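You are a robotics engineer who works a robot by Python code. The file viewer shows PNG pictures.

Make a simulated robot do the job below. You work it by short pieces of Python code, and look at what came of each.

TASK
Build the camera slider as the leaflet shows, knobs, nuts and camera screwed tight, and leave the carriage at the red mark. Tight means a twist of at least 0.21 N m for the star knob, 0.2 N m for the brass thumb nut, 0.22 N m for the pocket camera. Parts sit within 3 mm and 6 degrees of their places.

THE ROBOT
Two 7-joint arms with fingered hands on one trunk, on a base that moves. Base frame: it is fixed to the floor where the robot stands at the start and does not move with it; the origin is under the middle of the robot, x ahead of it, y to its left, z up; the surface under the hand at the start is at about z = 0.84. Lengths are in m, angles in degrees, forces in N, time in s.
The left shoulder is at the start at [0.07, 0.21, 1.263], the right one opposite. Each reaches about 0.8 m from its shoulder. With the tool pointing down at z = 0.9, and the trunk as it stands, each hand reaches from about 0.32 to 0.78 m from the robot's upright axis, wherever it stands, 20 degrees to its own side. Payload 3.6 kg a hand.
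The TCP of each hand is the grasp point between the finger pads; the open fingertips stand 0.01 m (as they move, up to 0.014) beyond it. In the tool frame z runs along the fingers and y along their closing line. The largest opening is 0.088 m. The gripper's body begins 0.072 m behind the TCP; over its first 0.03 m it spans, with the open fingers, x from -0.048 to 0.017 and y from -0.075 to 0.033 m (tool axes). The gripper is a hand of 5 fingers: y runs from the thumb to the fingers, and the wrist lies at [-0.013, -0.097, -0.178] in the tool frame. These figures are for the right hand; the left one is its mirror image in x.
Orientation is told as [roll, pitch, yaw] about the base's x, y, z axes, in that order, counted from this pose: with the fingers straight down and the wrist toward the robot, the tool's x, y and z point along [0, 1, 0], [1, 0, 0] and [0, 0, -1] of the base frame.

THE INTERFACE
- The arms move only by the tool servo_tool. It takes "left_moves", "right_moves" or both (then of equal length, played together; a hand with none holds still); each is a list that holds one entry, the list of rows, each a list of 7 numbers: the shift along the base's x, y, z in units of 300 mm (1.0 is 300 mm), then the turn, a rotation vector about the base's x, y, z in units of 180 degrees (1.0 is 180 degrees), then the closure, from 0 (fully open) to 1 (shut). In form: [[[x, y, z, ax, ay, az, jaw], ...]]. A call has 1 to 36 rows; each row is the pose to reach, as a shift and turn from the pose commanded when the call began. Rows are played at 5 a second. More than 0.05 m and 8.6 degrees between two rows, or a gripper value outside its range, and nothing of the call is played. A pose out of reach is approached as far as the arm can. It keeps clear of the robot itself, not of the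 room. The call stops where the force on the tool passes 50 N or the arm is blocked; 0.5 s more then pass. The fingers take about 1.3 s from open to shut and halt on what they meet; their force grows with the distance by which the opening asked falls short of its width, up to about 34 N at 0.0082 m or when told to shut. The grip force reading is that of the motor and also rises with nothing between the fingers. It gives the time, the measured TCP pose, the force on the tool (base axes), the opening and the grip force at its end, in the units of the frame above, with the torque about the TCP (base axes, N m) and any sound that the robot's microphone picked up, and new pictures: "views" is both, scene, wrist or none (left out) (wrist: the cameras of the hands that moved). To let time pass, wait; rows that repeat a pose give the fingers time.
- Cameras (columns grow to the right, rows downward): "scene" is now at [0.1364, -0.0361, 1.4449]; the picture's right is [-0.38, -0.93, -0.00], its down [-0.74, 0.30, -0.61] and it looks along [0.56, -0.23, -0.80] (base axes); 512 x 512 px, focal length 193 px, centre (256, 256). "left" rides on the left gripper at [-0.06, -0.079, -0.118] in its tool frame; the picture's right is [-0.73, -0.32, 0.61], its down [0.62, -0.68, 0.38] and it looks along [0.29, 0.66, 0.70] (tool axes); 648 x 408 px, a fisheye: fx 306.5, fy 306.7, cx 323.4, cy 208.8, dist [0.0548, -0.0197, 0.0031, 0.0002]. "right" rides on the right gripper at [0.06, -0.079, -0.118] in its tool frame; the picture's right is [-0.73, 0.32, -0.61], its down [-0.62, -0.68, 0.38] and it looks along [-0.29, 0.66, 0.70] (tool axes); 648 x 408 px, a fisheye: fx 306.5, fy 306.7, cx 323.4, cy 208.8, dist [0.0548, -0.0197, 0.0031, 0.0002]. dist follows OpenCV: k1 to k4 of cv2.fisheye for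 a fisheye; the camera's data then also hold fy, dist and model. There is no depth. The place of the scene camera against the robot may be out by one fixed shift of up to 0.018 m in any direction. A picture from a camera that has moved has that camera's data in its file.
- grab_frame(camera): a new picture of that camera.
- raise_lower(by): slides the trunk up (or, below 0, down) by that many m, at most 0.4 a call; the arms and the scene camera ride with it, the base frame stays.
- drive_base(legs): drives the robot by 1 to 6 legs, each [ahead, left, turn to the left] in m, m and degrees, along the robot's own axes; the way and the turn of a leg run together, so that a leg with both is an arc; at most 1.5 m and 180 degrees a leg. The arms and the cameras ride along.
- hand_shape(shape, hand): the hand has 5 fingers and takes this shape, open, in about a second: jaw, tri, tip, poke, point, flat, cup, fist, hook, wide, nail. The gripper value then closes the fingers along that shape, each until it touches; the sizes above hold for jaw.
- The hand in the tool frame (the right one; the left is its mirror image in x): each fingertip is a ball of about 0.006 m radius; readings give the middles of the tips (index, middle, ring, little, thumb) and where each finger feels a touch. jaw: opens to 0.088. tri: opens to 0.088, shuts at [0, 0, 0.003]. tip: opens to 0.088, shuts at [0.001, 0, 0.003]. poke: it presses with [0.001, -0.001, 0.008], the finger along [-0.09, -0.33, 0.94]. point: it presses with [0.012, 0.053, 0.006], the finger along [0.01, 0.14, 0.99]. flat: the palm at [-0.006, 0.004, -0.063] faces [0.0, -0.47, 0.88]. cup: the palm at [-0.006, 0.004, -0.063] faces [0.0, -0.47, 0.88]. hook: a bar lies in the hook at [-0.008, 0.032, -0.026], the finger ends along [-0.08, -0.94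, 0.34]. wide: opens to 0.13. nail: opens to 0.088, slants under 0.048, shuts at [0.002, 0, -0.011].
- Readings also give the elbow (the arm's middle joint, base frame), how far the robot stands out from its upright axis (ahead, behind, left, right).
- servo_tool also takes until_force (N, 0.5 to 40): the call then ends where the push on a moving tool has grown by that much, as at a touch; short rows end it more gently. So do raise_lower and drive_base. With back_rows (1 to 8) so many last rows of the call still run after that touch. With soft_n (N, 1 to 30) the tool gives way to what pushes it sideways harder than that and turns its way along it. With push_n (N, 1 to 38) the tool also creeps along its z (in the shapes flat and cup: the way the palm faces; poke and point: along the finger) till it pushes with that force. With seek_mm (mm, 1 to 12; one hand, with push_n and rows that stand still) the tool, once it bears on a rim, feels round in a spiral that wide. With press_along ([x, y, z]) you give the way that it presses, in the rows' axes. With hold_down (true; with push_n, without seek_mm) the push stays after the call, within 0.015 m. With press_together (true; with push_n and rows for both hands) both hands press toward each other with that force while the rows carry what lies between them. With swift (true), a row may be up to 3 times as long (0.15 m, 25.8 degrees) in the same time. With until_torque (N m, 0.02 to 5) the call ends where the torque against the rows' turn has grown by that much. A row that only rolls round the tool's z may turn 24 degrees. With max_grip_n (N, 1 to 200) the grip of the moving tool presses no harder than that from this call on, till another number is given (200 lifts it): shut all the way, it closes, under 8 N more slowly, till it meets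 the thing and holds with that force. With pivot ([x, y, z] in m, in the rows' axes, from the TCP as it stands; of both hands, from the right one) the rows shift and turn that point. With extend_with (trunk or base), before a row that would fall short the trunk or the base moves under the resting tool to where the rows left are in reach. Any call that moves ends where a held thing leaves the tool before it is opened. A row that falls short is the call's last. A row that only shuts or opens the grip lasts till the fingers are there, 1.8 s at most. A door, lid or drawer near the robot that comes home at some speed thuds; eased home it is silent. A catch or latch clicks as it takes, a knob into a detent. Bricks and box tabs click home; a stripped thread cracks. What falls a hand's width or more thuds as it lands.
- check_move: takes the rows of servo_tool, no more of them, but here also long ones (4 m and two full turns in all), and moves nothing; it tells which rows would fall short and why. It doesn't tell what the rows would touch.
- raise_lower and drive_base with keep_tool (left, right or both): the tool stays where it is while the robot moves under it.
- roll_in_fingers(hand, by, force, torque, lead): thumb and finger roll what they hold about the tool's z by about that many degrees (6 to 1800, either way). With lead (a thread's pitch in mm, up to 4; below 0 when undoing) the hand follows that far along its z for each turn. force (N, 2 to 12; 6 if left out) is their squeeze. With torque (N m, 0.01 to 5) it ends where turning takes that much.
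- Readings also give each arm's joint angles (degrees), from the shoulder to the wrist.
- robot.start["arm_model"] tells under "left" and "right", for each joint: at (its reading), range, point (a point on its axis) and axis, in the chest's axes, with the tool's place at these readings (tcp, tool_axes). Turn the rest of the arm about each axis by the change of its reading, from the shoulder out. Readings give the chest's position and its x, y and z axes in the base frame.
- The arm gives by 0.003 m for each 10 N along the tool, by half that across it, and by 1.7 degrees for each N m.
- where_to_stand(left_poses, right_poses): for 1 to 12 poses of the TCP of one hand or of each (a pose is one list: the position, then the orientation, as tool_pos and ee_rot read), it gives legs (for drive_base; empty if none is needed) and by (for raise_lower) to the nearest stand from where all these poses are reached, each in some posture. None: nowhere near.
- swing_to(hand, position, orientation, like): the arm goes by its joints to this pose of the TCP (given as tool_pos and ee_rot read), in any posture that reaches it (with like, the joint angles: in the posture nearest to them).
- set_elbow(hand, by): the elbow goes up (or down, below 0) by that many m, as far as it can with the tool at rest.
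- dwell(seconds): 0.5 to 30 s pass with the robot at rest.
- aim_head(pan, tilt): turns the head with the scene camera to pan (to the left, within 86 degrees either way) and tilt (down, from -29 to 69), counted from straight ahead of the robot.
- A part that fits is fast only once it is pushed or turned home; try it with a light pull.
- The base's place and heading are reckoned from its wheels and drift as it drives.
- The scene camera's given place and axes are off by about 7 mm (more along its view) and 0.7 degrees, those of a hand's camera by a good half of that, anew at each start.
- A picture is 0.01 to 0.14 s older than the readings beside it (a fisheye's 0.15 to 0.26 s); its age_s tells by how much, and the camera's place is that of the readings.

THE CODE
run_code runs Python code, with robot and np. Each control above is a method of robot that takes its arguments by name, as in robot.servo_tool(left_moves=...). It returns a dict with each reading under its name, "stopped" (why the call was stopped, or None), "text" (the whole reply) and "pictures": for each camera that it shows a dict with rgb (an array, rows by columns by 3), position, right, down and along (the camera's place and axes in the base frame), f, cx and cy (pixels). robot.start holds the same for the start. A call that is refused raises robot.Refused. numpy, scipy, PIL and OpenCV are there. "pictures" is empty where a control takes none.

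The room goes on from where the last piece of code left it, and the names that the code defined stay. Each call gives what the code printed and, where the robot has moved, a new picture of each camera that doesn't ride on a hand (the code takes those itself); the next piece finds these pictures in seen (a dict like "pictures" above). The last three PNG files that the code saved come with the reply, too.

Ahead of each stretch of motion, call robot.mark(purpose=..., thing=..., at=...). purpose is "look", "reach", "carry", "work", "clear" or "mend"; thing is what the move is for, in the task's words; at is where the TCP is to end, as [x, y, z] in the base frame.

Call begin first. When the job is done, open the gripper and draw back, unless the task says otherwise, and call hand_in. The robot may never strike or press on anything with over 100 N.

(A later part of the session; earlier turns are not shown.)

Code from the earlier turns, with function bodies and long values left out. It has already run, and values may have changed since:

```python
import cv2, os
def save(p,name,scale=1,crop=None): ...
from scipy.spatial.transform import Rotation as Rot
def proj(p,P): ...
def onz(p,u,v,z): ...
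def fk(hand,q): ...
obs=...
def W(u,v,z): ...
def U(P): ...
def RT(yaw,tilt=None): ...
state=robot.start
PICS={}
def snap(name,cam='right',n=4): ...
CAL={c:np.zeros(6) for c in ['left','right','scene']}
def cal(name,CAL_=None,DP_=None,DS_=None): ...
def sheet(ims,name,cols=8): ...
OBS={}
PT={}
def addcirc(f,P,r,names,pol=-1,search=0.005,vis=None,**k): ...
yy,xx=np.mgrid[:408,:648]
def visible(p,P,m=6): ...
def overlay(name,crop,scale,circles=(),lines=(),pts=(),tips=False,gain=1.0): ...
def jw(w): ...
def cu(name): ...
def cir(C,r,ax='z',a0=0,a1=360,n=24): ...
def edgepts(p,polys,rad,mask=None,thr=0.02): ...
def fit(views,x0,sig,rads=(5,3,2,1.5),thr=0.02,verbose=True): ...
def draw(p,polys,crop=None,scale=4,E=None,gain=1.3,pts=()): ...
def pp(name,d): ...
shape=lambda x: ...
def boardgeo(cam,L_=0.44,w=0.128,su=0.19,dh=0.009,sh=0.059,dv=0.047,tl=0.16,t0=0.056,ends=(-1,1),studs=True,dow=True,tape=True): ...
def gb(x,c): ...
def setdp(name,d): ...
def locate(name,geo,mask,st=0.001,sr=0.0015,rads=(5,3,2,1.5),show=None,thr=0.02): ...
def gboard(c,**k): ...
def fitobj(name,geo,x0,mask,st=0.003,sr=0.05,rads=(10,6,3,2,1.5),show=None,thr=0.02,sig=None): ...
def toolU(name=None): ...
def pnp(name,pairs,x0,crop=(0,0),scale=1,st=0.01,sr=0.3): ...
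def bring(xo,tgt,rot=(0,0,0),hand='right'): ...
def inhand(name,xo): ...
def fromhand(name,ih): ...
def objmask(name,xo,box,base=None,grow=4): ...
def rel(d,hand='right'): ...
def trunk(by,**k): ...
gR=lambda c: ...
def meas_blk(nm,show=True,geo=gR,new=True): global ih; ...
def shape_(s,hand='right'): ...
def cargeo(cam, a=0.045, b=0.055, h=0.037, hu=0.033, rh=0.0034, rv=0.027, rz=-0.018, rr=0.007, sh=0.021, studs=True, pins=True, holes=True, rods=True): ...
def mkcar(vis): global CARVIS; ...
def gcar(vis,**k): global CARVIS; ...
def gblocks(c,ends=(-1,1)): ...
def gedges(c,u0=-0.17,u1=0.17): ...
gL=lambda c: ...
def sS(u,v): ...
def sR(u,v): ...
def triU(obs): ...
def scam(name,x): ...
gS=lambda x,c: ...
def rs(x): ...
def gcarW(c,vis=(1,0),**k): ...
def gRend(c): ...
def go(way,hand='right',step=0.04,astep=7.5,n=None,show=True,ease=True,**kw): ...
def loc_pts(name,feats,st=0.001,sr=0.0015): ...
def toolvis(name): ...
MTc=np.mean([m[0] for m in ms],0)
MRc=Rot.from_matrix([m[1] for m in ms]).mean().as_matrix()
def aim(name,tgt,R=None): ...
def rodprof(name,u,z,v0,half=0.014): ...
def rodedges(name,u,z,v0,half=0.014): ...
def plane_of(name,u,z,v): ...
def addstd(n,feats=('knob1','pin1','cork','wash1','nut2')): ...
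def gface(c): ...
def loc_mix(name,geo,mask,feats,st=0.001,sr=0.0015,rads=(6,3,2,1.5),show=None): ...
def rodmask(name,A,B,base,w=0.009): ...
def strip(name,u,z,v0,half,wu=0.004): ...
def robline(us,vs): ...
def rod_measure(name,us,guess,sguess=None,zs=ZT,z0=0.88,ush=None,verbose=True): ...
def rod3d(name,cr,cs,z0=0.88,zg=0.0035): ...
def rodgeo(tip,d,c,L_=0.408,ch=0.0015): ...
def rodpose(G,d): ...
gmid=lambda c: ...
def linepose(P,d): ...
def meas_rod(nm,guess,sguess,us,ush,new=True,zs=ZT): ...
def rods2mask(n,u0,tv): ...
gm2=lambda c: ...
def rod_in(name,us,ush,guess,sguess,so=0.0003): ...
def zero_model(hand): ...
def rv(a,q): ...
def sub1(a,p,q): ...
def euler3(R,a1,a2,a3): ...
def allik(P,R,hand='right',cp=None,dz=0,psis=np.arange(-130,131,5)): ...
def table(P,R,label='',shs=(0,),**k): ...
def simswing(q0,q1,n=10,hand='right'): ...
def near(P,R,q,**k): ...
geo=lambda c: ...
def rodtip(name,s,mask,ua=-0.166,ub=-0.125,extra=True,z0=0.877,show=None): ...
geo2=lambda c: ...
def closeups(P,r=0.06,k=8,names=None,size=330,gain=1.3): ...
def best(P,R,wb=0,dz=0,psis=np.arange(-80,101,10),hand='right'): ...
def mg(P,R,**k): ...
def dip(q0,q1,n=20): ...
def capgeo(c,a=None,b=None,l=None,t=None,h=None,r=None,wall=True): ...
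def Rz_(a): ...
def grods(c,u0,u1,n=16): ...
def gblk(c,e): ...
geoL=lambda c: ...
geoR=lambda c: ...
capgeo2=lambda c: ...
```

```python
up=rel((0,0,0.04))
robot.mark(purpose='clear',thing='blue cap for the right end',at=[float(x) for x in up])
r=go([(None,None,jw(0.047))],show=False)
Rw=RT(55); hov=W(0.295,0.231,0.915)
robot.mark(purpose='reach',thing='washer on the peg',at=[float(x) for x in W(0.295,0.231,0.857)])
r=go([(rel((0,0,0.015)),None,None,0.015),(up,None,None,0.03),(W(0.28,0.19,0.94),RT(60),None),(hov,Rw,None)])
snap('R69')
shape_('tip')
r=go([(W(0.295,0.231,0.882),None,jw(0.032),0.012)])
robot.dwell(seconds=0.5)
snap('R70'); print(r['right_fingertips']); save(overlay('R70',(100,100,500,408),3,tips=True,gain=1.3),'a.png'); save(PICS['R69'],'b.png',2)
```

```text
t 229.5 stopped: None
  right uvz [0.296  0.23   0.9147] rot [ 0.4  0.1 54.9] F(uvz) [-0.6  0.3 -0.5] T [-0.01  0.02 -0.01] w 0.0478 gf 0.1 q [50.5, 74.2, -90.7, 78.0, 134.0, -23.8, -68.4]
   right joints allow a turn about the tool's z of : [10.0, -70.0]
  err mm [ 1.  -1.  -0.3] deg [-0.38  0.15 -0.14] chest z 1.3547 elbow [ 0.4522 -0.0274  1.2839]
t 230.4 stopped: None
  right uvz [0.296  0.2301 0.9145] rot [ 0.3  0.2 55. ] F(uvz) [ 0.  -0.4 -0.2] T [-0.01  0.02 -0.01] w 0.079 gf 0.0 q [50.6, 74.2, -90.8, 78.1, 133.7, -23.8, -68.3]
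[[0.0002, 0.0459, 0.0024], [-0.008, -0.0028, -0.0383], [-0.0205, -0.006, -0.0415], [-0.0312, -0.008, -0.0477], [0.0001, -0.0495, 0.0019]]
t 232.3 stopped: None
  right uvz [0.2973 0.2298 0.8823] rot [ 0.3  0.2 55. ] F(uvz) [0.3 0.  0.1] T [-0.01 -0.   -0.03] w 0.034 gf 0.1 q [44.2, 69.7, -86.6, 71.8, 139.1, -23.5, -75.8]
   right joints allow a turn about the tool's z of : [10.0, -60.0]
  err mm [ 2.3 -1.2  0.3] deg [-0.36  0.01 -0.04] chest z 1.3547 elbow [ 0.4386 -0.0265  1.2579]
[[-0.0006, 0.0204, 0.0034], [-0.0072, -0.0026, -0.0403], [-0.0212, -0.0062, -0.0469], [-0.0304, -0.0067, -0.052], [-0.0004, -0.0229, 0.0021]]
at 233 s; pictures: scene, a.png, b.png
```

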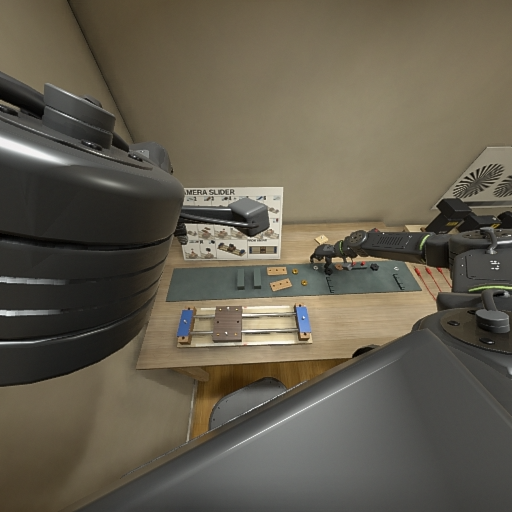

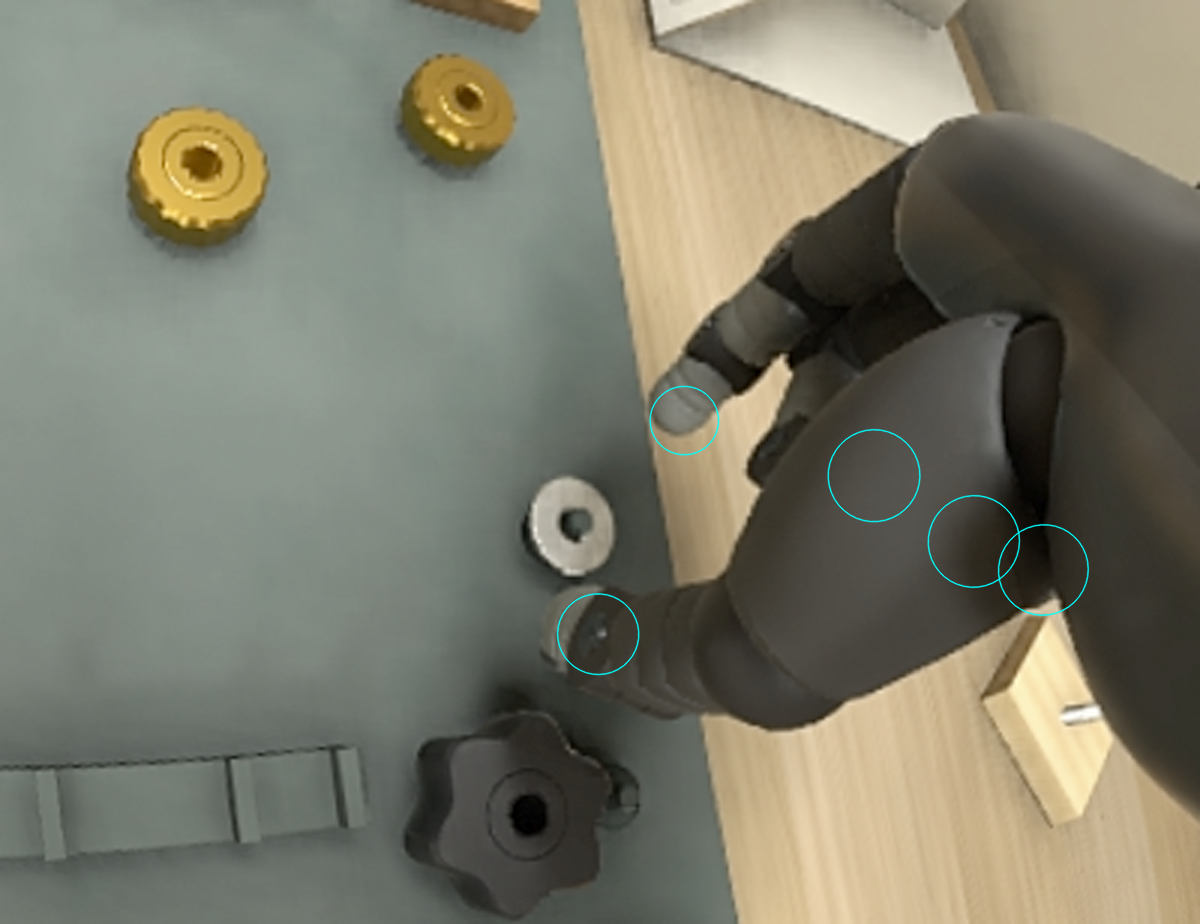

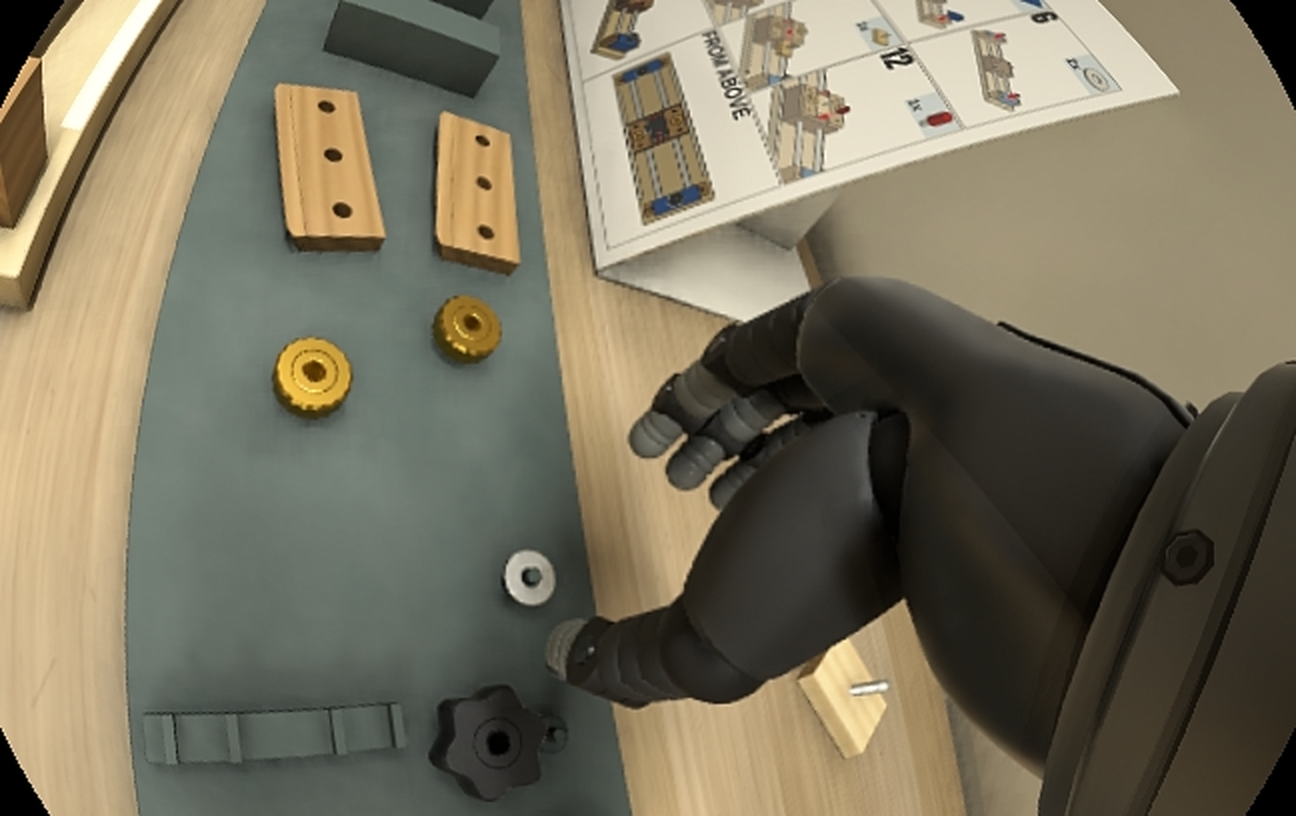

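```python
def sph(C,r,cam,a0=0,a1=360,n=24):
    C=np.array(C,float); d=C-cam; L=np.linalg.norm(d); d/=L; e1=np.cross(d,[0,0,1.]); e1/=np.linalg.norm(e1); e2=np.cross(d,e1)
    a=np.radians(np.linspace(a0,a1,n))[:,None]; return C-d*r*r/L+r*np.sqrt(1-(r/L)**2)*(np.cos(a)*e1+np.sin(a)*e2)
ims=[]
for nm in('R69','R70','R63','R58','R57','R50'):
    p=cu(nm); t,R=toolvis(nm); tips=np.array(PICS[nm]['state']['right_fingertips']); row=[]
    for i in(0,4):
        C=t+R@tips[i]; c=proj(p,C).round().astype(int)
        row.append(draw(p,[sph(C,0.006,p['position'])],crop=(c[0]-24,c[1]-24,c[0]+24,c[1]+24),scale=5.5,gain=1.6))
    ims.append(np.vstack(row)); print(nm,tips[0],tips[4])
save(np.hstack(ims),'a.png'); print(MTc,MRc,CAL)
```

```text
R69 [0.0047 0.0305 0.0034] [ 0.0001 -0.0316  0.0026]
R70 [-0.0006  0.0204  0.0034] [-0.0004 -0.0229  0.0021]
R63 [0.0051 0.0295 0.0029] [-0.0004 -0.0316  0.0028]
R58 [0.0054 0.0292 0.0031] [-0.0011 -0.0308  0.0028]
R57 [0.0054 0.0292 0.0031] [-0.0011 -0.0308  0.0028]
R50 [0.0043 0.0197 0.0032] [-0.0002 -0.02    0.0024]
[ 0.0584 -0.0771 -0.1134] [[-0.7272 -0.6191 -0.2964]
 [ 0.3154 -0.6849  0.6568]
 [-0.6096  0.3841  0.6934]] {'left': array([ 0.0025, -0.    ,  0.0008,  0.0028, -0.0018,  0.0026]), 'right': array([ 0.0003,  0.0002,  0.0052, -0.0028,  0.0056,  0.0041]), 'scene': array([ 0.0025,  0.001 ,  0.0036, -0.0141,  0.0058,  0.0023])}
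at 233 s; pictures: a.png
```

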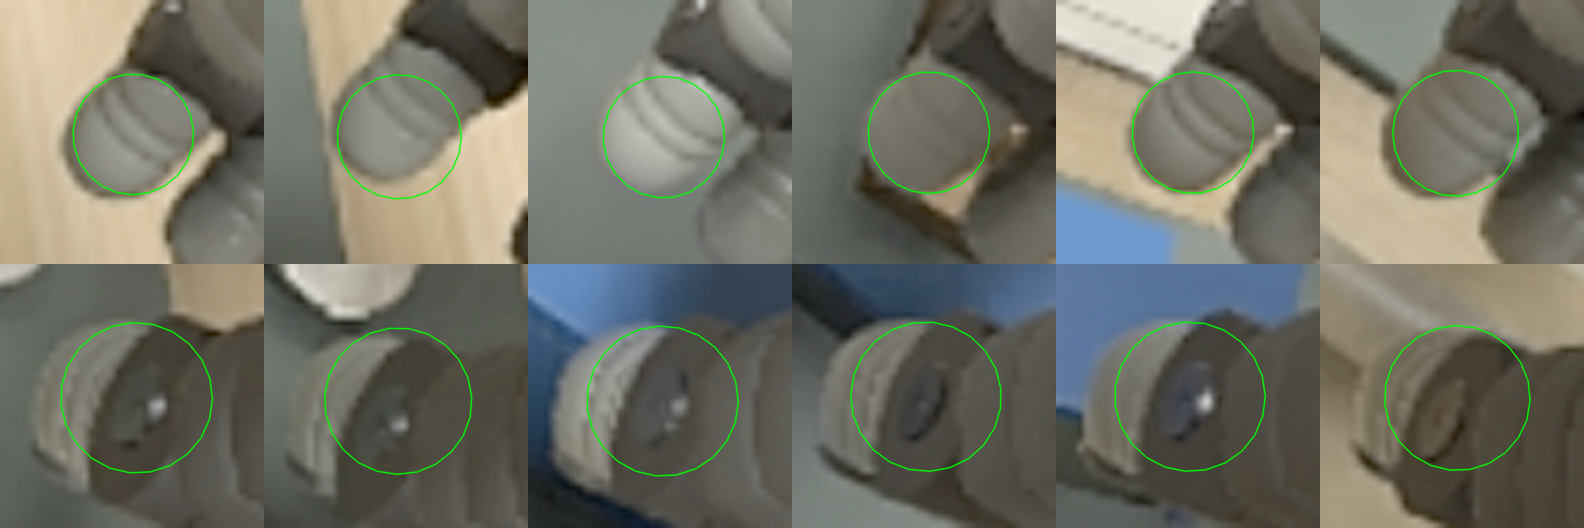

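```python
vis=[]
for nm in('R69','R70'):
    ok,v=addstd(nm,('knob1','wash1','nut2','nut1')); vis+=v
    for f in('s1c','s2c','s2b','s1b'):
        if visible(cal(nm),PT[f],8): addcirc(f,PT[f],0.003,[nm],vis=vis,search=0.005); ok.append(f)
    print(ok); loc_pts(nm,ok,st=0.0015,sr=0.002)
    print(nm,'washer',U(onz(cal(nm),*OBS[('wash1',nm)],0.8545)),'tool',toolvis(nm)[0],toolU(nm)[0])
sheet(vis,'a.png')
obs=[(n,uv) for (f,n),uv in OBS.items() if f=='wash1']; print([o[0] for o in obs]); print(triU(obs))
for f in('nut1','nut2','knob1'):
    obs=[(n,uv) for (g,n),uv in OBS.items() if g==f]; print(f,U(PT[f]),triU(obs))
```

```text
['knob1', 'wash1', 'nut2', 'nut1', 's1c', 's2c', 's2b', 's1b']
 loc [-0.87 -1.63 -0.65] [-0.01  0.15  0.01] res 0.46
R69 washer [0.2951 0.2311 0.8545] tool [0.295  0.2291 0.9152] [0.296  0.23   0.9147]
['nut2', 'nut1', 's1c', 's2c', 's2b', 's1b']
 loc [ 0.67 -0.57 -0.43] [-0.04  0.01 -0.03] res 0.25
Traceback (most recent call last):
  File "code130", line 8, in <module>
    print(nm,'washer',U(onz(cal(nm),*OBS[('wash1',nm)],0.8545)),'tool',toolvis(nm)[0],toolU(nm)[0])
                                     ~~~^^^^^^^^^^^^^^
KeyError: ('wash1', 'R70')
at 233 s; pictures: none, as the robot has not moved
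```

```python
addcirc('wash1',PT['wash1'],0.009,['R70'],pol=1,vis=vis); addcirc('knob1',PT['knob1'],0.003,['R70'],vis=vis)
nm='R70'; loc_pts(nm,['knob1','wash1','nut2','nut1','s1c','s2c','s2b','s1b'],st=0.0015,sr=0.002)
print(nm,'washer',U(onz(cal(nm),*OBS[('wash1',nm)],0.8545)),'tool',toolvis(nm)[0],toolU(nm)[0])
sheet(vis,'a.png')
obs=[(n,uv) for (f,n),uv in OBS.items() if f=='wash1']; print([o[0] for o in obs]); print(triU(obs))
for f in('nut1','nut2','knob1'):
    obs=[(n,uv) for (g,n),uv in OBS.items() if g==f]; print(f,U(PT[f]),triU(obs))
```

```text
loc [ 0.92 -0.94 -0.16] [-0.03  0.01 -0.12] res 0.47
R70 washer [0.2951 0.231  0.8545] tool [0.2963 0.23   0.8816] [0.2973 0.2298 0.8823]
['R25', 'R27', 'R30', 'R2', 'R0', 'R31', 'R32', 'R33', 'R34', 'R39', 'R42', 'R43', 'R44', 'R45', 'R48', 'R69', 'R70']
(array([0.295 , 0.2311, 0.8544]), array([1.4456, 0.0172, 0.2798, 0.9104, 0.5002, 0.5815, 0.5753, 0.3698, 0.3471, 0.3654, 0.1189, 0.2993, 0.424 , 0.6135, 0.3613, 0.1191, 0.1266]))
nut1 [0.2055 0.2153 0.8571] (array([0.2054, 0.2153, 0.8568]), array([0.2817, 0.6675, 0.9952, 0.4317, 0.2219, 0.2332]))
nut2 [0.2339 0.1618 0.8571] (array([0.234 , 0.1617, 0.8572]), array([0.3458, 0.7315, 0.9515, 0.1026, 0.1678, 0.1171, 0.1106, 0.4511, 0.0777, 0.2472, 0.2398, 0.1535, 0.2509, 0.3742, 0.1233]))
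knob1 [0.3438 0.2093 0.8632] (array([0.3439, 0.2094, 0.8633]), array([0.7646, 0.996 , 1.2411, 0.168 , 0.1527, 0.233 , 0.2084, 0.1139, 0.3897, 0.4037, 0.3691, 0.0393, 0.4739, 0.1481, 0.239 , 0.1793, 0.3422]))
at 233 s; pictures: a.png
```

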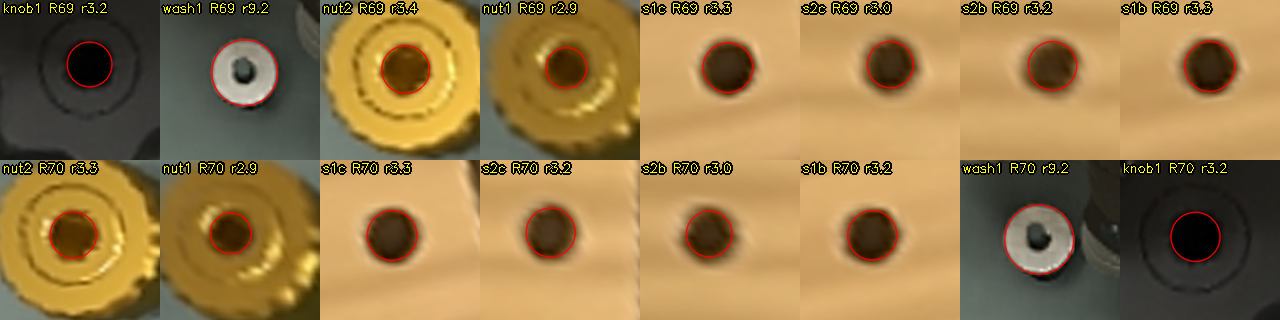

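```python
pos=rel((-0.002,0.0017,-0.0241))
r=go([(pos+[0,0,0.012],None,None,0.012),(pos,None,None,0.007)])
snap('R71'); nm='R71'; vis=[]
def addall(nm,fs,vis=None):
    par={'knob1':(0.0032,-1),'knob2':(0.0032,-1),'pin1':(0.0058,0),'pin2':(0.0058,0),'cork':(0.0165,1),'wash1':(0.009,1),'wash2':(0.009,1),'nut2':(0.003,-1),'nut1':(0.003,-1)}; ok=[]
    for f in fs:
        uv=proj(cal(nm),PT[f])
        if 8<uv[0]<640 and 8<uv[1]<400 and not MTIP[int(uv[1]),int(uv[0])]:
            r_,pol=par.get(f,(0.0031,-1)); addcirc(f,PT[f],r_,[nm],vis=vis,pol=pol,search=0.005); ok.append(f)
    return ok
MTIP=np.zeros((408,648),np.uint8)
cv2.fillPoly(MTIP,[np.array([(648,170),(590,195),(500,152),(430,130),(350,170),(312,228),(322,250),(345,255),(338,288),(290,290),(276,305),(284,326),(310,341),(360,346),(400,335),(450,305),(520,408),(648,408)])],1); MTIP[np.hypot(xx-323.4,yy-208.8)>350]=1
ok=addall(nm,['knob1','wash1','nut2','nut1','s1c','s2c','s2b','s1b'],vis); print(ok); loc_pts(nm,ok,st=0.0015,sr=0.002)
t,R=toolvis(nm); print(t,'washer in tool',R.T@(U(PT['wash1'])-t)*1000)
save(draw(cu(nm),[cir(U(PT['wash1']),0.009)],crop=(260,200,380,340),scale=7),'a.png')
```

```text
t 234.2 stopped: None
  right uvz [0.2932 0.2333 0.8576] rot [ 0.3  0.1 55. ] F(uvz) [-0.  -0.5  0.4] T [-0.01  0.01 -0.03] w 0.0344 gf 0.1 q [40.4, 65.6, -83.3, 66.0, 141.6, -24.4, -80.3]
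   right joints allow a turn about the tool's z of : [20.0, -50.0]
  err mm [ 0.2  0.6 -0.3] deg [-0.3   0.09 -0.04] chest z 1.3547 elbow [ 0.4273 -0.0222  1.2406]
['knob1', 'wash1', 'nut2', 'nut1', 's1c', 's2c', 's2b', 's1b']
 loc [-0.23 -1.85  0.34] [-0.03  0.02 -0.02] res 0.33
[0.294  0.2315 0.8594] washer in tool [-0.1808 -1.0444  4.9117]
at 234 s; pictures: scene, a.png
```

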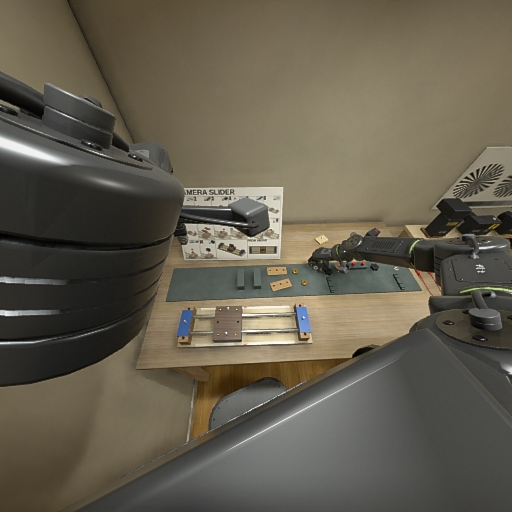

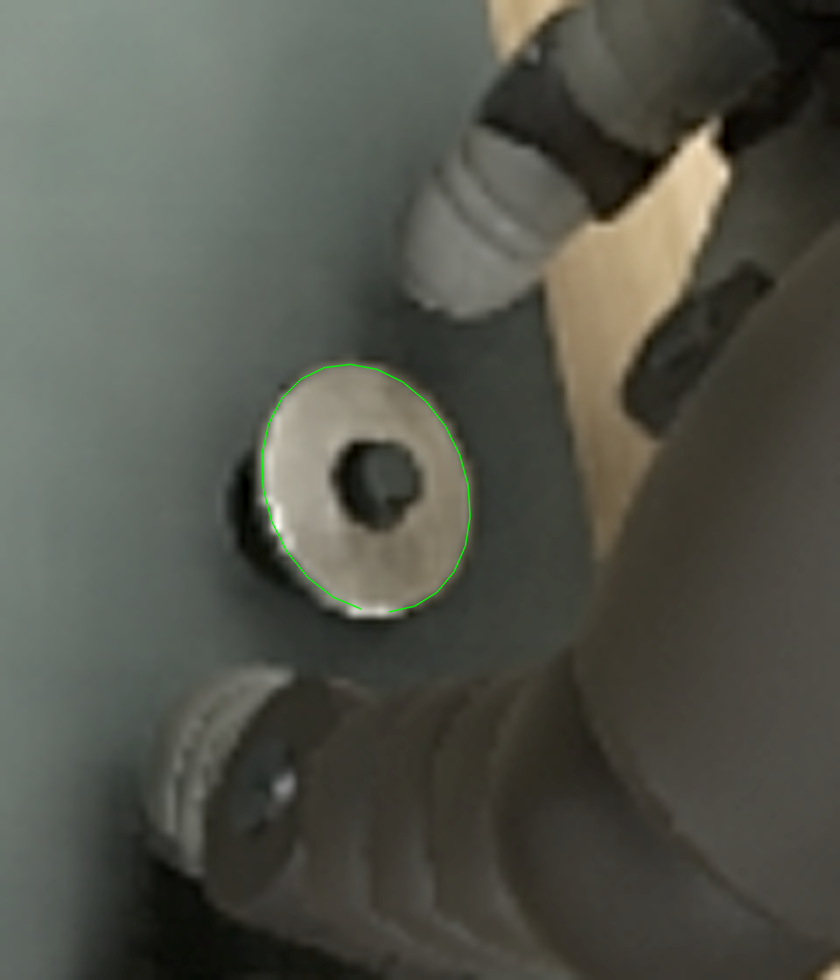

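```python
snap('R71'); nm='R71'
ok=addall(nm,['knob1','wash1','nut2','nut1','s1c','s2c','s2b','s1b','s1a','s2a'],vis); print(ok); loc_pts(nm,ok,st=0.002,sr=0.002)
t,R=toolvis(nm); print(t,toolU(nm)[0],'washer in tool',R.T@(U(PT['wash1'])-t)*1000)
print(state['right_fingertips'])
p=cu(nm); tips=np.array(state['right_fingertips'])
save(draw(p,[cir(U(PT['wash1']),0.009)]+[sph(t+R@tips[i],0.006,p['position']) for i in(0,4)],crop=(260,200,380,340),scale=7),'a.png')
```

```text
['knob1', 'wash1', 'nut2', 'nut1', 's1c', 's2c', 's2b', 's1b', 's2a']
 loc [-0.2  -1.86  0.32] [-0.02  0.03 -0.02] res 0.36
[0.294  0.2315 0.8594] [0.2932 0.2333 0.8576] washer in tool [-0.1714 -1.0461  4.9183]
[[-0.0004, 0.023, 0.0028], [-0.0072, -0.0033, -0.0385], [-0.0223, -0.0055, -0.0456], [-0.0304, -0.0067, -0.052], [-0.0004, -0.0234, 0.0019]]
at 234 s; pictures: a.png
```

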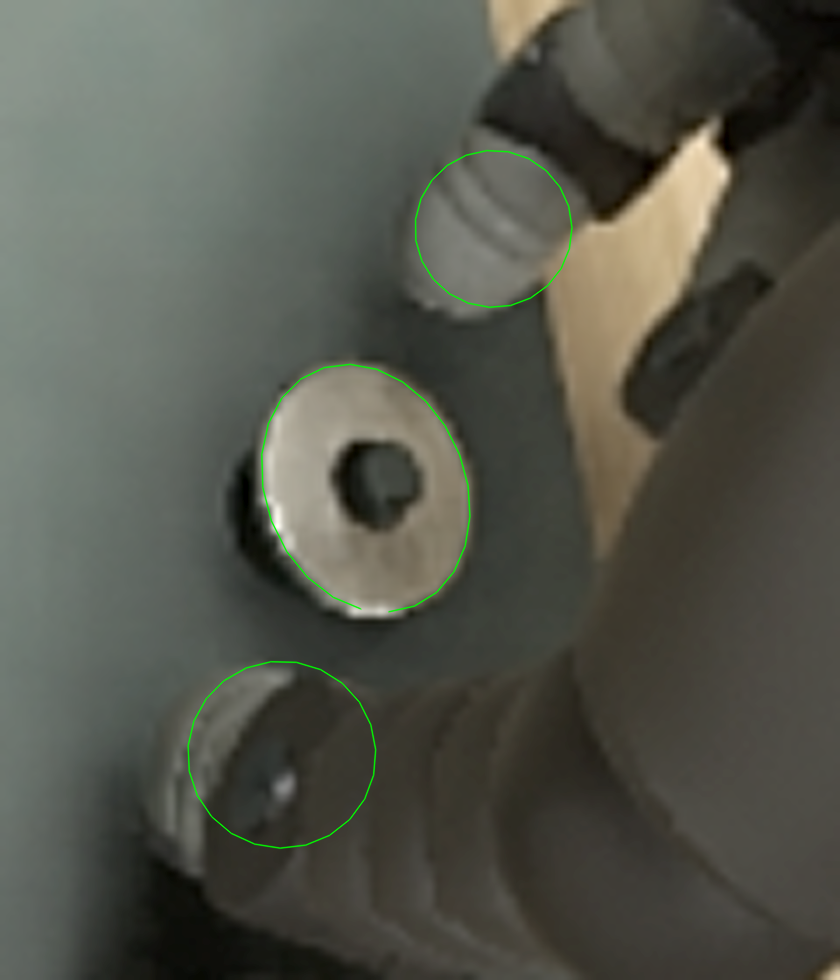

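```python
r=go([(rel((0,0,-0.0013)),None,jw(0.026))],ease=False,show=False,max_grip_n=4)
r=go([(None,None,1.0)],max_grip_n=4)
robot.dwell(seconds=0.5); snap('R72')
robot.mark(purpose='carry',thing='washer for the left stud',at=[float(x) for x in W(-0.19,0,0.913)])
if r['right_grip_width']>0.011:
    r=go([(rel((0,0,0.008)),None,None,0.004),(rel((0,0,0.03)),None,None,0.011)]); snap('R73')
    save(np.hstack([draw(cu(n),[np.zeros((2,3))],crop=(260,200,380,340),scale=6) for n in('R72','R73')]),'a.png')
else: save(draw(cu('R72'),[np.zeros((2,3))],crop=(260,200,380,340),scale=6),'a.png')
```

```text
t 236.3 stopped: None
  right uvz [0.294  0.2329 0.8576] rot [ 0.3  0.1 55. ] F(uvz) [ 0.1 -0.1  0. ] T [-0.02  0.03  0.02] w 0.0083 gf 4.0 q [40.1, 65.2, -82.9, 65.3, 141.8, -24.6, -80.7]
   left_mean force : [-0.19, -0.18, -0.14]
   right_mean force : [-0.37, -0.27, 0.01]
   right_touch : [[-0.0001, 0.0072, 0.0031], None, None, None, [0.0005, -0.0082, 0.0008]]
   right joints allow a turn about the tool's z of : [20.0, -50.0]
  err mm [1.  0.2 1. ] deg [-0.3   0.09 -0.04] chest z 1.3547 elbow [ 0.4266 -0.0241  1.2408]
at 237 s; pictures: scene, a.png
```

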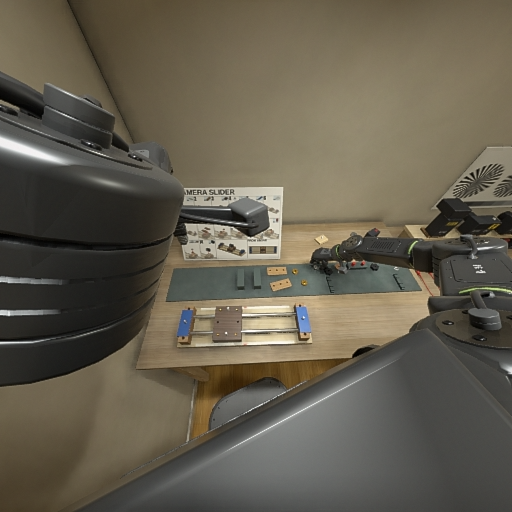

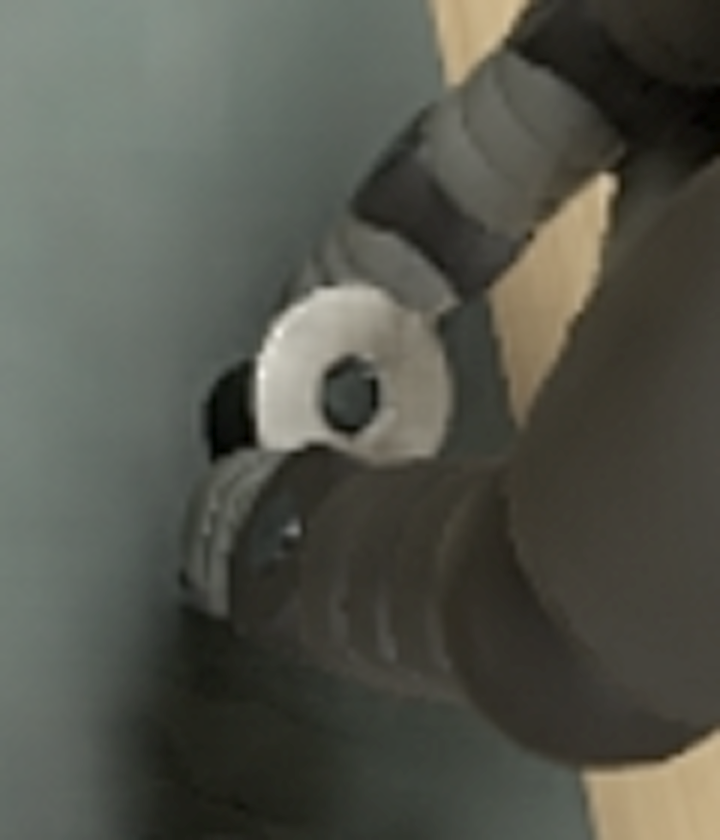

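```python
nm='R72'; print(state['right_fingertips'],state.get('right_touch'))
ok=addall(nm,['knob1','nut2','nut1','s1c','s2c','s2b','s1b','s1a','s2a'],vis); loc_pts(nm,ok,st=0.002,sr=0.002)
t,R=toolvis(nm); print(t,'peg in tool',R.T@(U(PT['wash1'])-t)*1000)
MT2=np.zeros((408,648),np.uint8); cv2.fillPoly(MT2,[np.array([(285,274),(312,272),(325,275),(345,274),(360,240),(420,240),(420,400),(280,400)])],1)
wgeo=lambda c:[cir((0,0,0),0.009,n=48),cir((0,0,0),0.0033,n=20)]
p=cu(nm); c0=onz(p,318.5,265.5,0.858); print(c0)
for tl in (10,25,40):
    rv0=np.radians(tl)*np.array([0.57,0.82,0])
    xw=fitobj(nm,wgeo,np.r_[c0,rv0],MT2,sig=[0.003]*3+[0.5,0.5,0.001],rads=(4,3,2,1.5),show='b.png'); print(R.T@(xw[:3]-t)*1000, R.T@Rot.from_rotvec(xw[3:]).as_matrix()[:,2])
tips=np.array(state['right_fingertips'])
save(draw(p,[cir(U(PT['wash1']),0.009),cir(U(PT['wash1'])-[0,0,0.001],0.006),cir(U(PT['wash1'])-[0,0,0.0095],0.006)]+[sph(t+R@tips[i],0.006,p['position']) for i in(0,4)],crop=(270,220,370,320),scale=9,gain=1.7),'a.png')
```

```text
[[0.0019, 0.0098, 0.0044], [-0.0085, -0.0034, -0.0432], [-0.021, -0.0064, -0.0498], [-0.0293, -0.007, -0.0556], [-0.0004, -0.0122, 0.0037]] [[-0.0001, 0.0072, 0.0031], None, None, None, [0.0005, -0.0082, 0.0008]]
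 loc [ 0.74  0.05 -2.07] [-0.02  0.08  0.02] res 1.44
[0.2944 0.2331 0.8559] peg in tool [ 1.3254 -1.6567  1.4107]
[0.2954 0.2312 0.858 ]
fit n 45 med|e| 0.16 inl 0.91
 obj mm [294.88 232.97 855.93] deg [ 9.21 12.82  0.  ] sd [0.47 1.21 1.52] [1.84 2.16 0.06]
[-0.1687 -0.4713 -0.0637] [ 0.0099 -0.273  -0.962 ]
fit n 45 med|e| 0.16 inl 0.91
 obj mm [294.86 233.01 855.89] deg [ 9.27 12.98  0.  ] sd [0.47 1.21 1.52] [1.85 2.16 0.06]
[-0.1887 -0.4401 -0.0192] [ 0.0093 -0.2759 -0.9611]
fit n 46 med|e| 0.16 inl 0.89
 obj mm [294.79 233.17 855.69] deg [ 9.49 13.33  0.  ] sd [0.46 1.2  1.51] [1.85 2.15 0.06]
[-0.2798 -0.2932  0.1829] [ 0.009  -0.2827 -0.9592]
at 237 s; pictures: b.png, a.png
```

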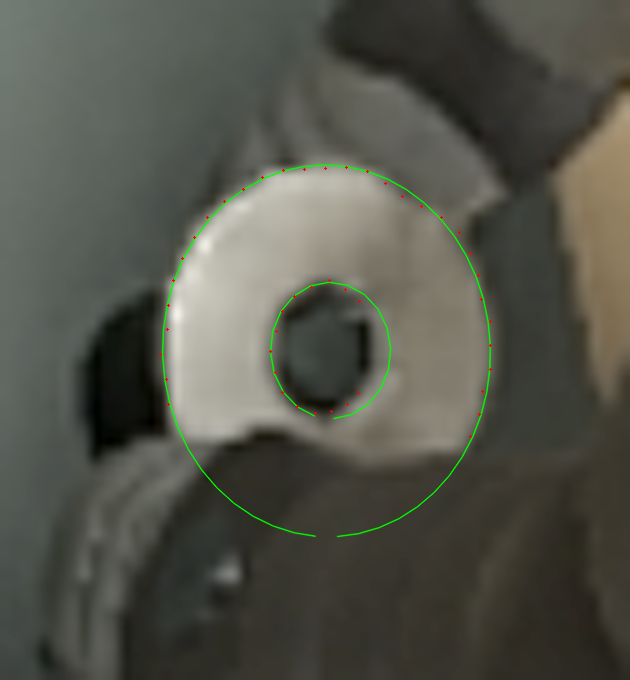

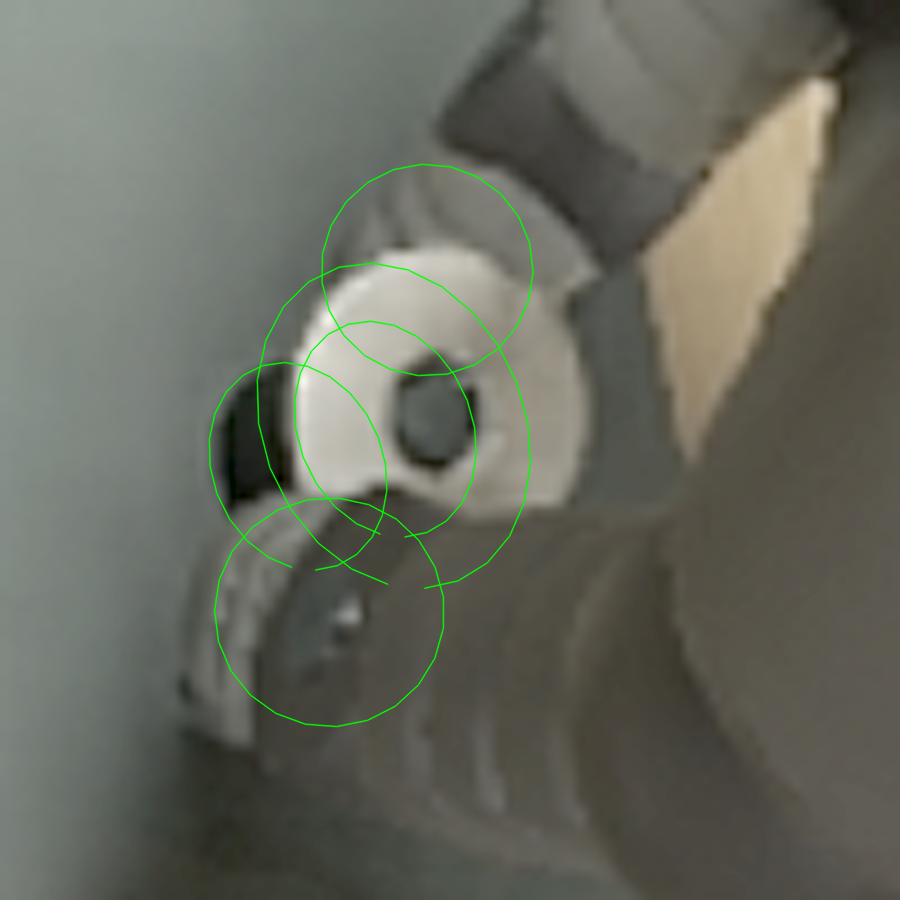

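```python
vis=[]
for nm in('R71','R72'):
    fs=addall(nm,['knob1','nut2','nut1','s1c','s2c','s2b','s1b','s2a'],vis)
    loc_pts(nm,fs,st=0.003,sr=0.003); p=cal(nm)
    print(nm,toolvis(nm)[0],{f:(proj(p,PT[f])-OBS[(f,nm)]).round(2).tolist() for f in fs})
    print({f:OBS[(f,nm)].round(2).tolist() for f in fs})
sheet(vis,'a.png')
a=PICS['R71']['rgb'].mean(2); b=PICS['R72']['rgb'].mean(2)
save(np.stack([a,b,b],-1).astype(np.uint8),'b.png',2)
```

```text
loc [-0.09 -1.8   0.36] [-0.06  0.04 -0.02] res 0.18
R71 [0.2941 0.2315 0.8594] {'knob1': [-0.04, 0.07], 'nut2': [0.18, -0.03], 'nut1': [-0.12, 0.11], 's1c': [0.16, -0.1], 's2c': [-0.16, -0.14], 's2b': [-0.09, 0.17], 's1b': [-0.03, 0.01], 's2a': [0.08, -0.12]}
{'knob1': [300.14, 379.33], 'nut2': [174.29, 131.73], 'nut1': [270.68, 113.35], 's1c': [191.9, 46.5], 's2c': [274.79, 67.75], 's2b': [271.99, 43.3], 's1b': [186.31, 18.83], 's2a': [269.5, 22.99]}
 loc [ 0.43 -0.22 -1.81] [-0.02  0.   -0.04] res 0.29
R72 [0.2943 0.2329 0.8561] {'knob1': [-0.05, 0.08], 'nut2': [0.29, -0.07], 'nut1': [-0.16, 0.09], 's1c': [0.1, -0.08], 's2c': [-0.21, -0.19], 's2b': [0.05, 0.07], 's1b': [-0.18, 0.11], 's2a': [0.18, -0.01]}
{'knob1': [301.9, 379.89], 'nut2': [173.11, 126.61], 'nut1': [271.44, 108.99], 's1c': [191.67, 41.48], 's2c': [275.53, 63.62], 's2b': [272.47, 39.33], 's1b': [186.21, 13.91], 's2a': [269.97, 18.96]}
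at 237 s; pictures: a.png, b.png
```

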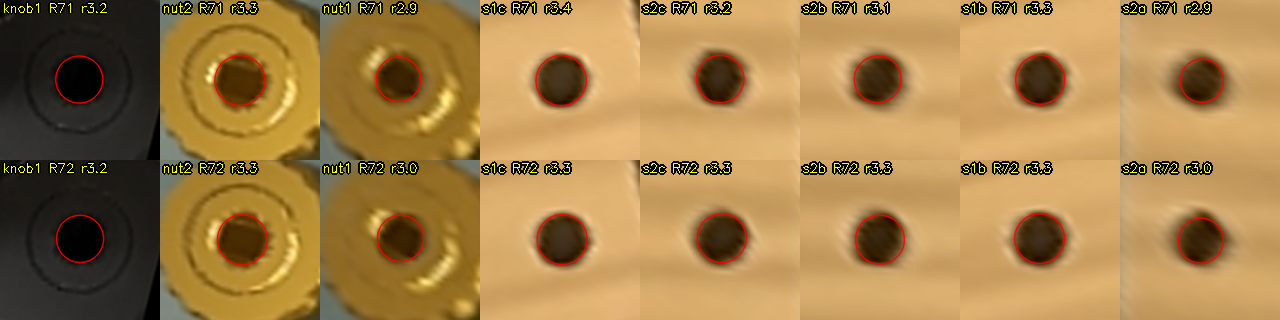

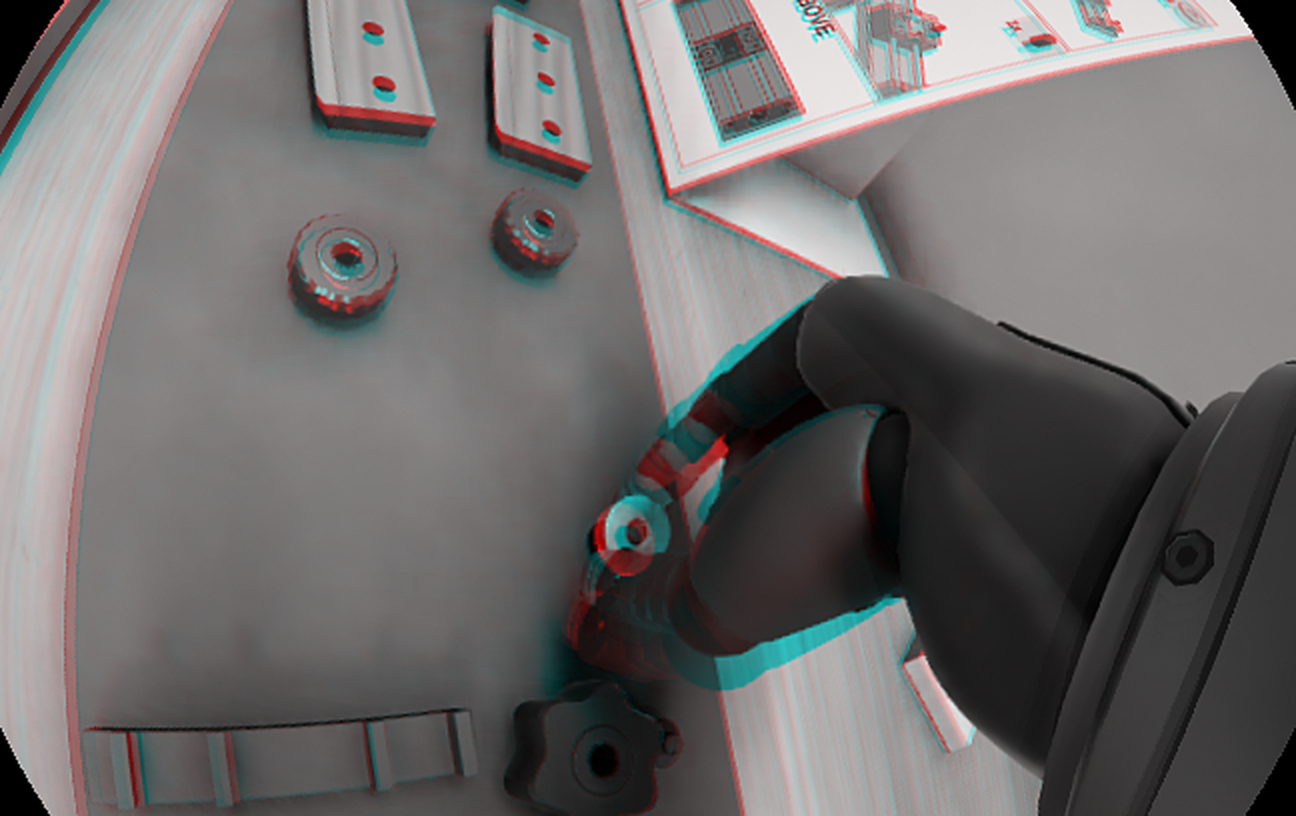

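```python
def fkU(st):
    c=np.array(st['chest position']); Rc=np.array(st['chest axes']).T; p,R,pts=fk('right',np.array(st['right_joint angles'])); return U(c+Rc@p)
for nm in('R50','R51','R52','R53','R54','R55','R60','R61','R62','R65','R66','R67','R69','R70','R71','R72'):
    st=PICS[nm]['state']; print(nm,st['t'],'fk',(fkU(st)*1000).round(1),'read',(toolU(nm)[0]*1000).round(1),'vis',(toolvis(nm)[0]*1000).round(1),'vis-fk',((toolvis(nm)[0]-fkU(st))*1000).round(1),PICS[nm].get('age_s'),st['chest position'])
r=robot.grab_frame(camera='right'); print(r['text'][:600]); print({k:v for k,v in r['pictures']['right'].items() if k!='rgb'})
```

```text
R50 165.4 fk [-111.1   23.3  915.1] read [-109.7   26.4  913.9] vis [-107.8   26.8  913.9] vis-fk [ 3.3  3.5 -1.2] 0.226 [0.1042, 0.0006, 1.3541]
R51 168.7 fk [-109.6   25.9  882.6] read [-107.6   27.5  881.7] vis [-107.3   28.6  879.8] vis-fk [ 2.3  2.6 -2.7] 0.222 [0.1043, 0.0006, 1.3541]
R52 170.3 fk [-109.2   25.4  884.5] read [-108.3   27.4  883.7] vis [-107.    29.   882.5] vis-fk [ 2.2  3.6 -2. ] 0.212 [0.1046, 0.0005, 1.3541]
R53 173.0 fk [-138.4   25.4  884.1] read [-138.4   28.7  885.3] vis [-136.3   29.   884.2] vis-fk [2.1 3.6 0.1] 0.224 [0.1046, 0.0007, 1.3525]
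R54 178.7 fk [-129.5  -27.9  882.3] read [-128.7  -25.4  881. ] vis [-127.5  -24.4  879.9] vis-fk [ 2.   3.5 -2.4] 0.227 [0.104, 0.0004, 1.3543]
R55 182.5 fk [-157.9  -27.6  885. ] read [-157.8  -25.5  884. ] vis [-156.   -24.2  882.4] vis-fk [ 1.9  3.4 -2.6] 0.24 [0.1044, 0.0004, 1.3544]
R60 203.8 fk [-199.3    2.7  946.6] read [-199.     5.3  945.4] vis [-198.1    5.1  942.6] vis-fk [ 1.2  2.4 -4. ] 0.232 [0.1065, 0.0005, 1.3532]
R61 205.3 fk [-195.1    3.5  923.7] read [-194.8    5.3  922.4] vis [-195.     4.1  922. ] vis-fk [ 0.1  0.5 -1.7] 0.233 [0.1065, 0.0007, 1.3532]
R62 207.3 fk [-195.1    3.1  902.1] read [-196.     4.7  901.7] vis [-195.6    4.5  901.5] vis-fk [-0.5  1.4 -0.7] 0.211 [0.1062, 0.0005, 1.3532]
R65 219.4 fk [192.7   5.1 946.1] read [193.1   7.3 947. ] vis [193.2   6.9 946.4] vis-fk [0.6 1.8 0.3] 0.224 [0.1057, -0.0024, 1.352]
R66 221.0 fk [189.9   3.5 923.8] read [190.7   4.6 923.1] vis [189.1   3.3 924.1] vis-fk [-0.8 -0.1  0.2] 0.225 [0.1058, -0.0024, 1.352]
R67 222.1 fk [189.7   3.2 921. ] read [189.2   4.1 921.3] vis [189.4   3.2 920.6] vis-fk [-0.2  0.  -0.4] 0.229 [0.1058, -0.0026, 1.3519]
R69 229.5 fk [296.5 228.9 917. ] read [296.  230.  914.7] vis [295.  229.1 915.2] vis-fk [-1.6  0.3 -1.8] 0.23 [0.1052, -0.0029, 1.3547]
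R70 232.3 fk [295.9 228.4 884. ] read [297.3 229.8 882.3] vis [296.3 230.  881.6] vis-fk [ 0.4  1.6 -2.4] 0.212 [0.1054, -0.0029, 1.3547]
R71 234.2 fk [293.9 230.8 860.8] read [293.2 233.3 857.6] vis [294.1 231.5 859.4] vis-fk [ 0.2  0.7 -1.4] 0.233 [0.1054, -0.0029, 1.3547]
R72 236.3 fk [294.5 231.8 859.2] read [294.  232.9 857.6] vis [294.3 232.9 856.1] vis-fk [-0.2  1.1 -3.1] 0.228 [0.1052, -0.0031, 1.3547]
taken
{'position': array([ 0.4598, -0.4381,  0.9753]), 'right': array([ 0.6783, -0.4208,  0.6023]), 'down': array([-0.2141, -0.8973, -0.3859]), 'along': array([ 0.7029,  0.1328, -0.6987]), 'f': 306.5, 'cx': 323.4, 'cy': 208.8, 'fy': 306.7, 'dist': array([ 0.0548, -0.0197,  0.0031,  0.0002]), 'model': 'fisheye', 'age_s': 0.228}
at 237 s; pictures: none, as the robot has not moved
```

```python
robot.mark(purpose='mend',thing='washer on the peg',at=[float(x) for x in rel((0,0,0.0027))])
r=go([(None,None,jw(0.026))],show=False)
r=go([(rel((0.0003,-0.001,0.0028)),None,None)]); robot.dwell(seconds=0.5)
snap('R73'); nm='R73'
ok=addall(nm,['knob1','nut2','nut1','s1c','s2c','s2b','s1b','s2a'],vis); loc_pts(nm,ok,st=0.003,sr=0.003)
t,R=toolvis(nm); print(t,'washer in tool',R.T@(U(PT['wash1'])-t)*1000, state['right_fingertips'])
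p=cu(nm); tips=np.array(state['right_fingertips'])
save(draw(p,[cir(U(PT['wash1']),0.009)]+[sph(t+R@tips[i],0.006,p['position']) for i in(0,4)],crop=(260,200,380,340),scale=7),'a.png')
```

```text
t 239.2 stopped: None
  right uvz [0.2946 0.2314 0.8587] rot [ 0.3  0.2 55. ] F(uvz) [-0.4 -0.1  0.3] T [0.01 0.05 0.02] w 0.0246 gf 0.0 q [40.3, 65.7, -83.1, 66.1, 141.6, -24.4, -80.3]
   right joints allow a turn about the tool's z of : [20.0, -50.0]
  err mm [ 1.3 -0.3 -0.7] deg [-0.36  0.01 -0.04] chest z 1.3547 elbow [ 0.4285 -0.0227  1.2381]
 loc [ 0.28 -0.66 -1.21] [-0.04  0.16  0.02] res 1.4
[0.2947 0.2324 0.8581] washer in tool [ 0.8926 -1.0111  3.5996] [[-0.0002, 0.0197, 0.0039], [-0.0068, -0.0027, -0.0399], [-0.0213, -0.0059, -0.0471], [-0.0307, -0.0071, -0.0526], [-0.0002, -0.0211, 0.003]]
at 240 s; pictures: scene, a.png
```

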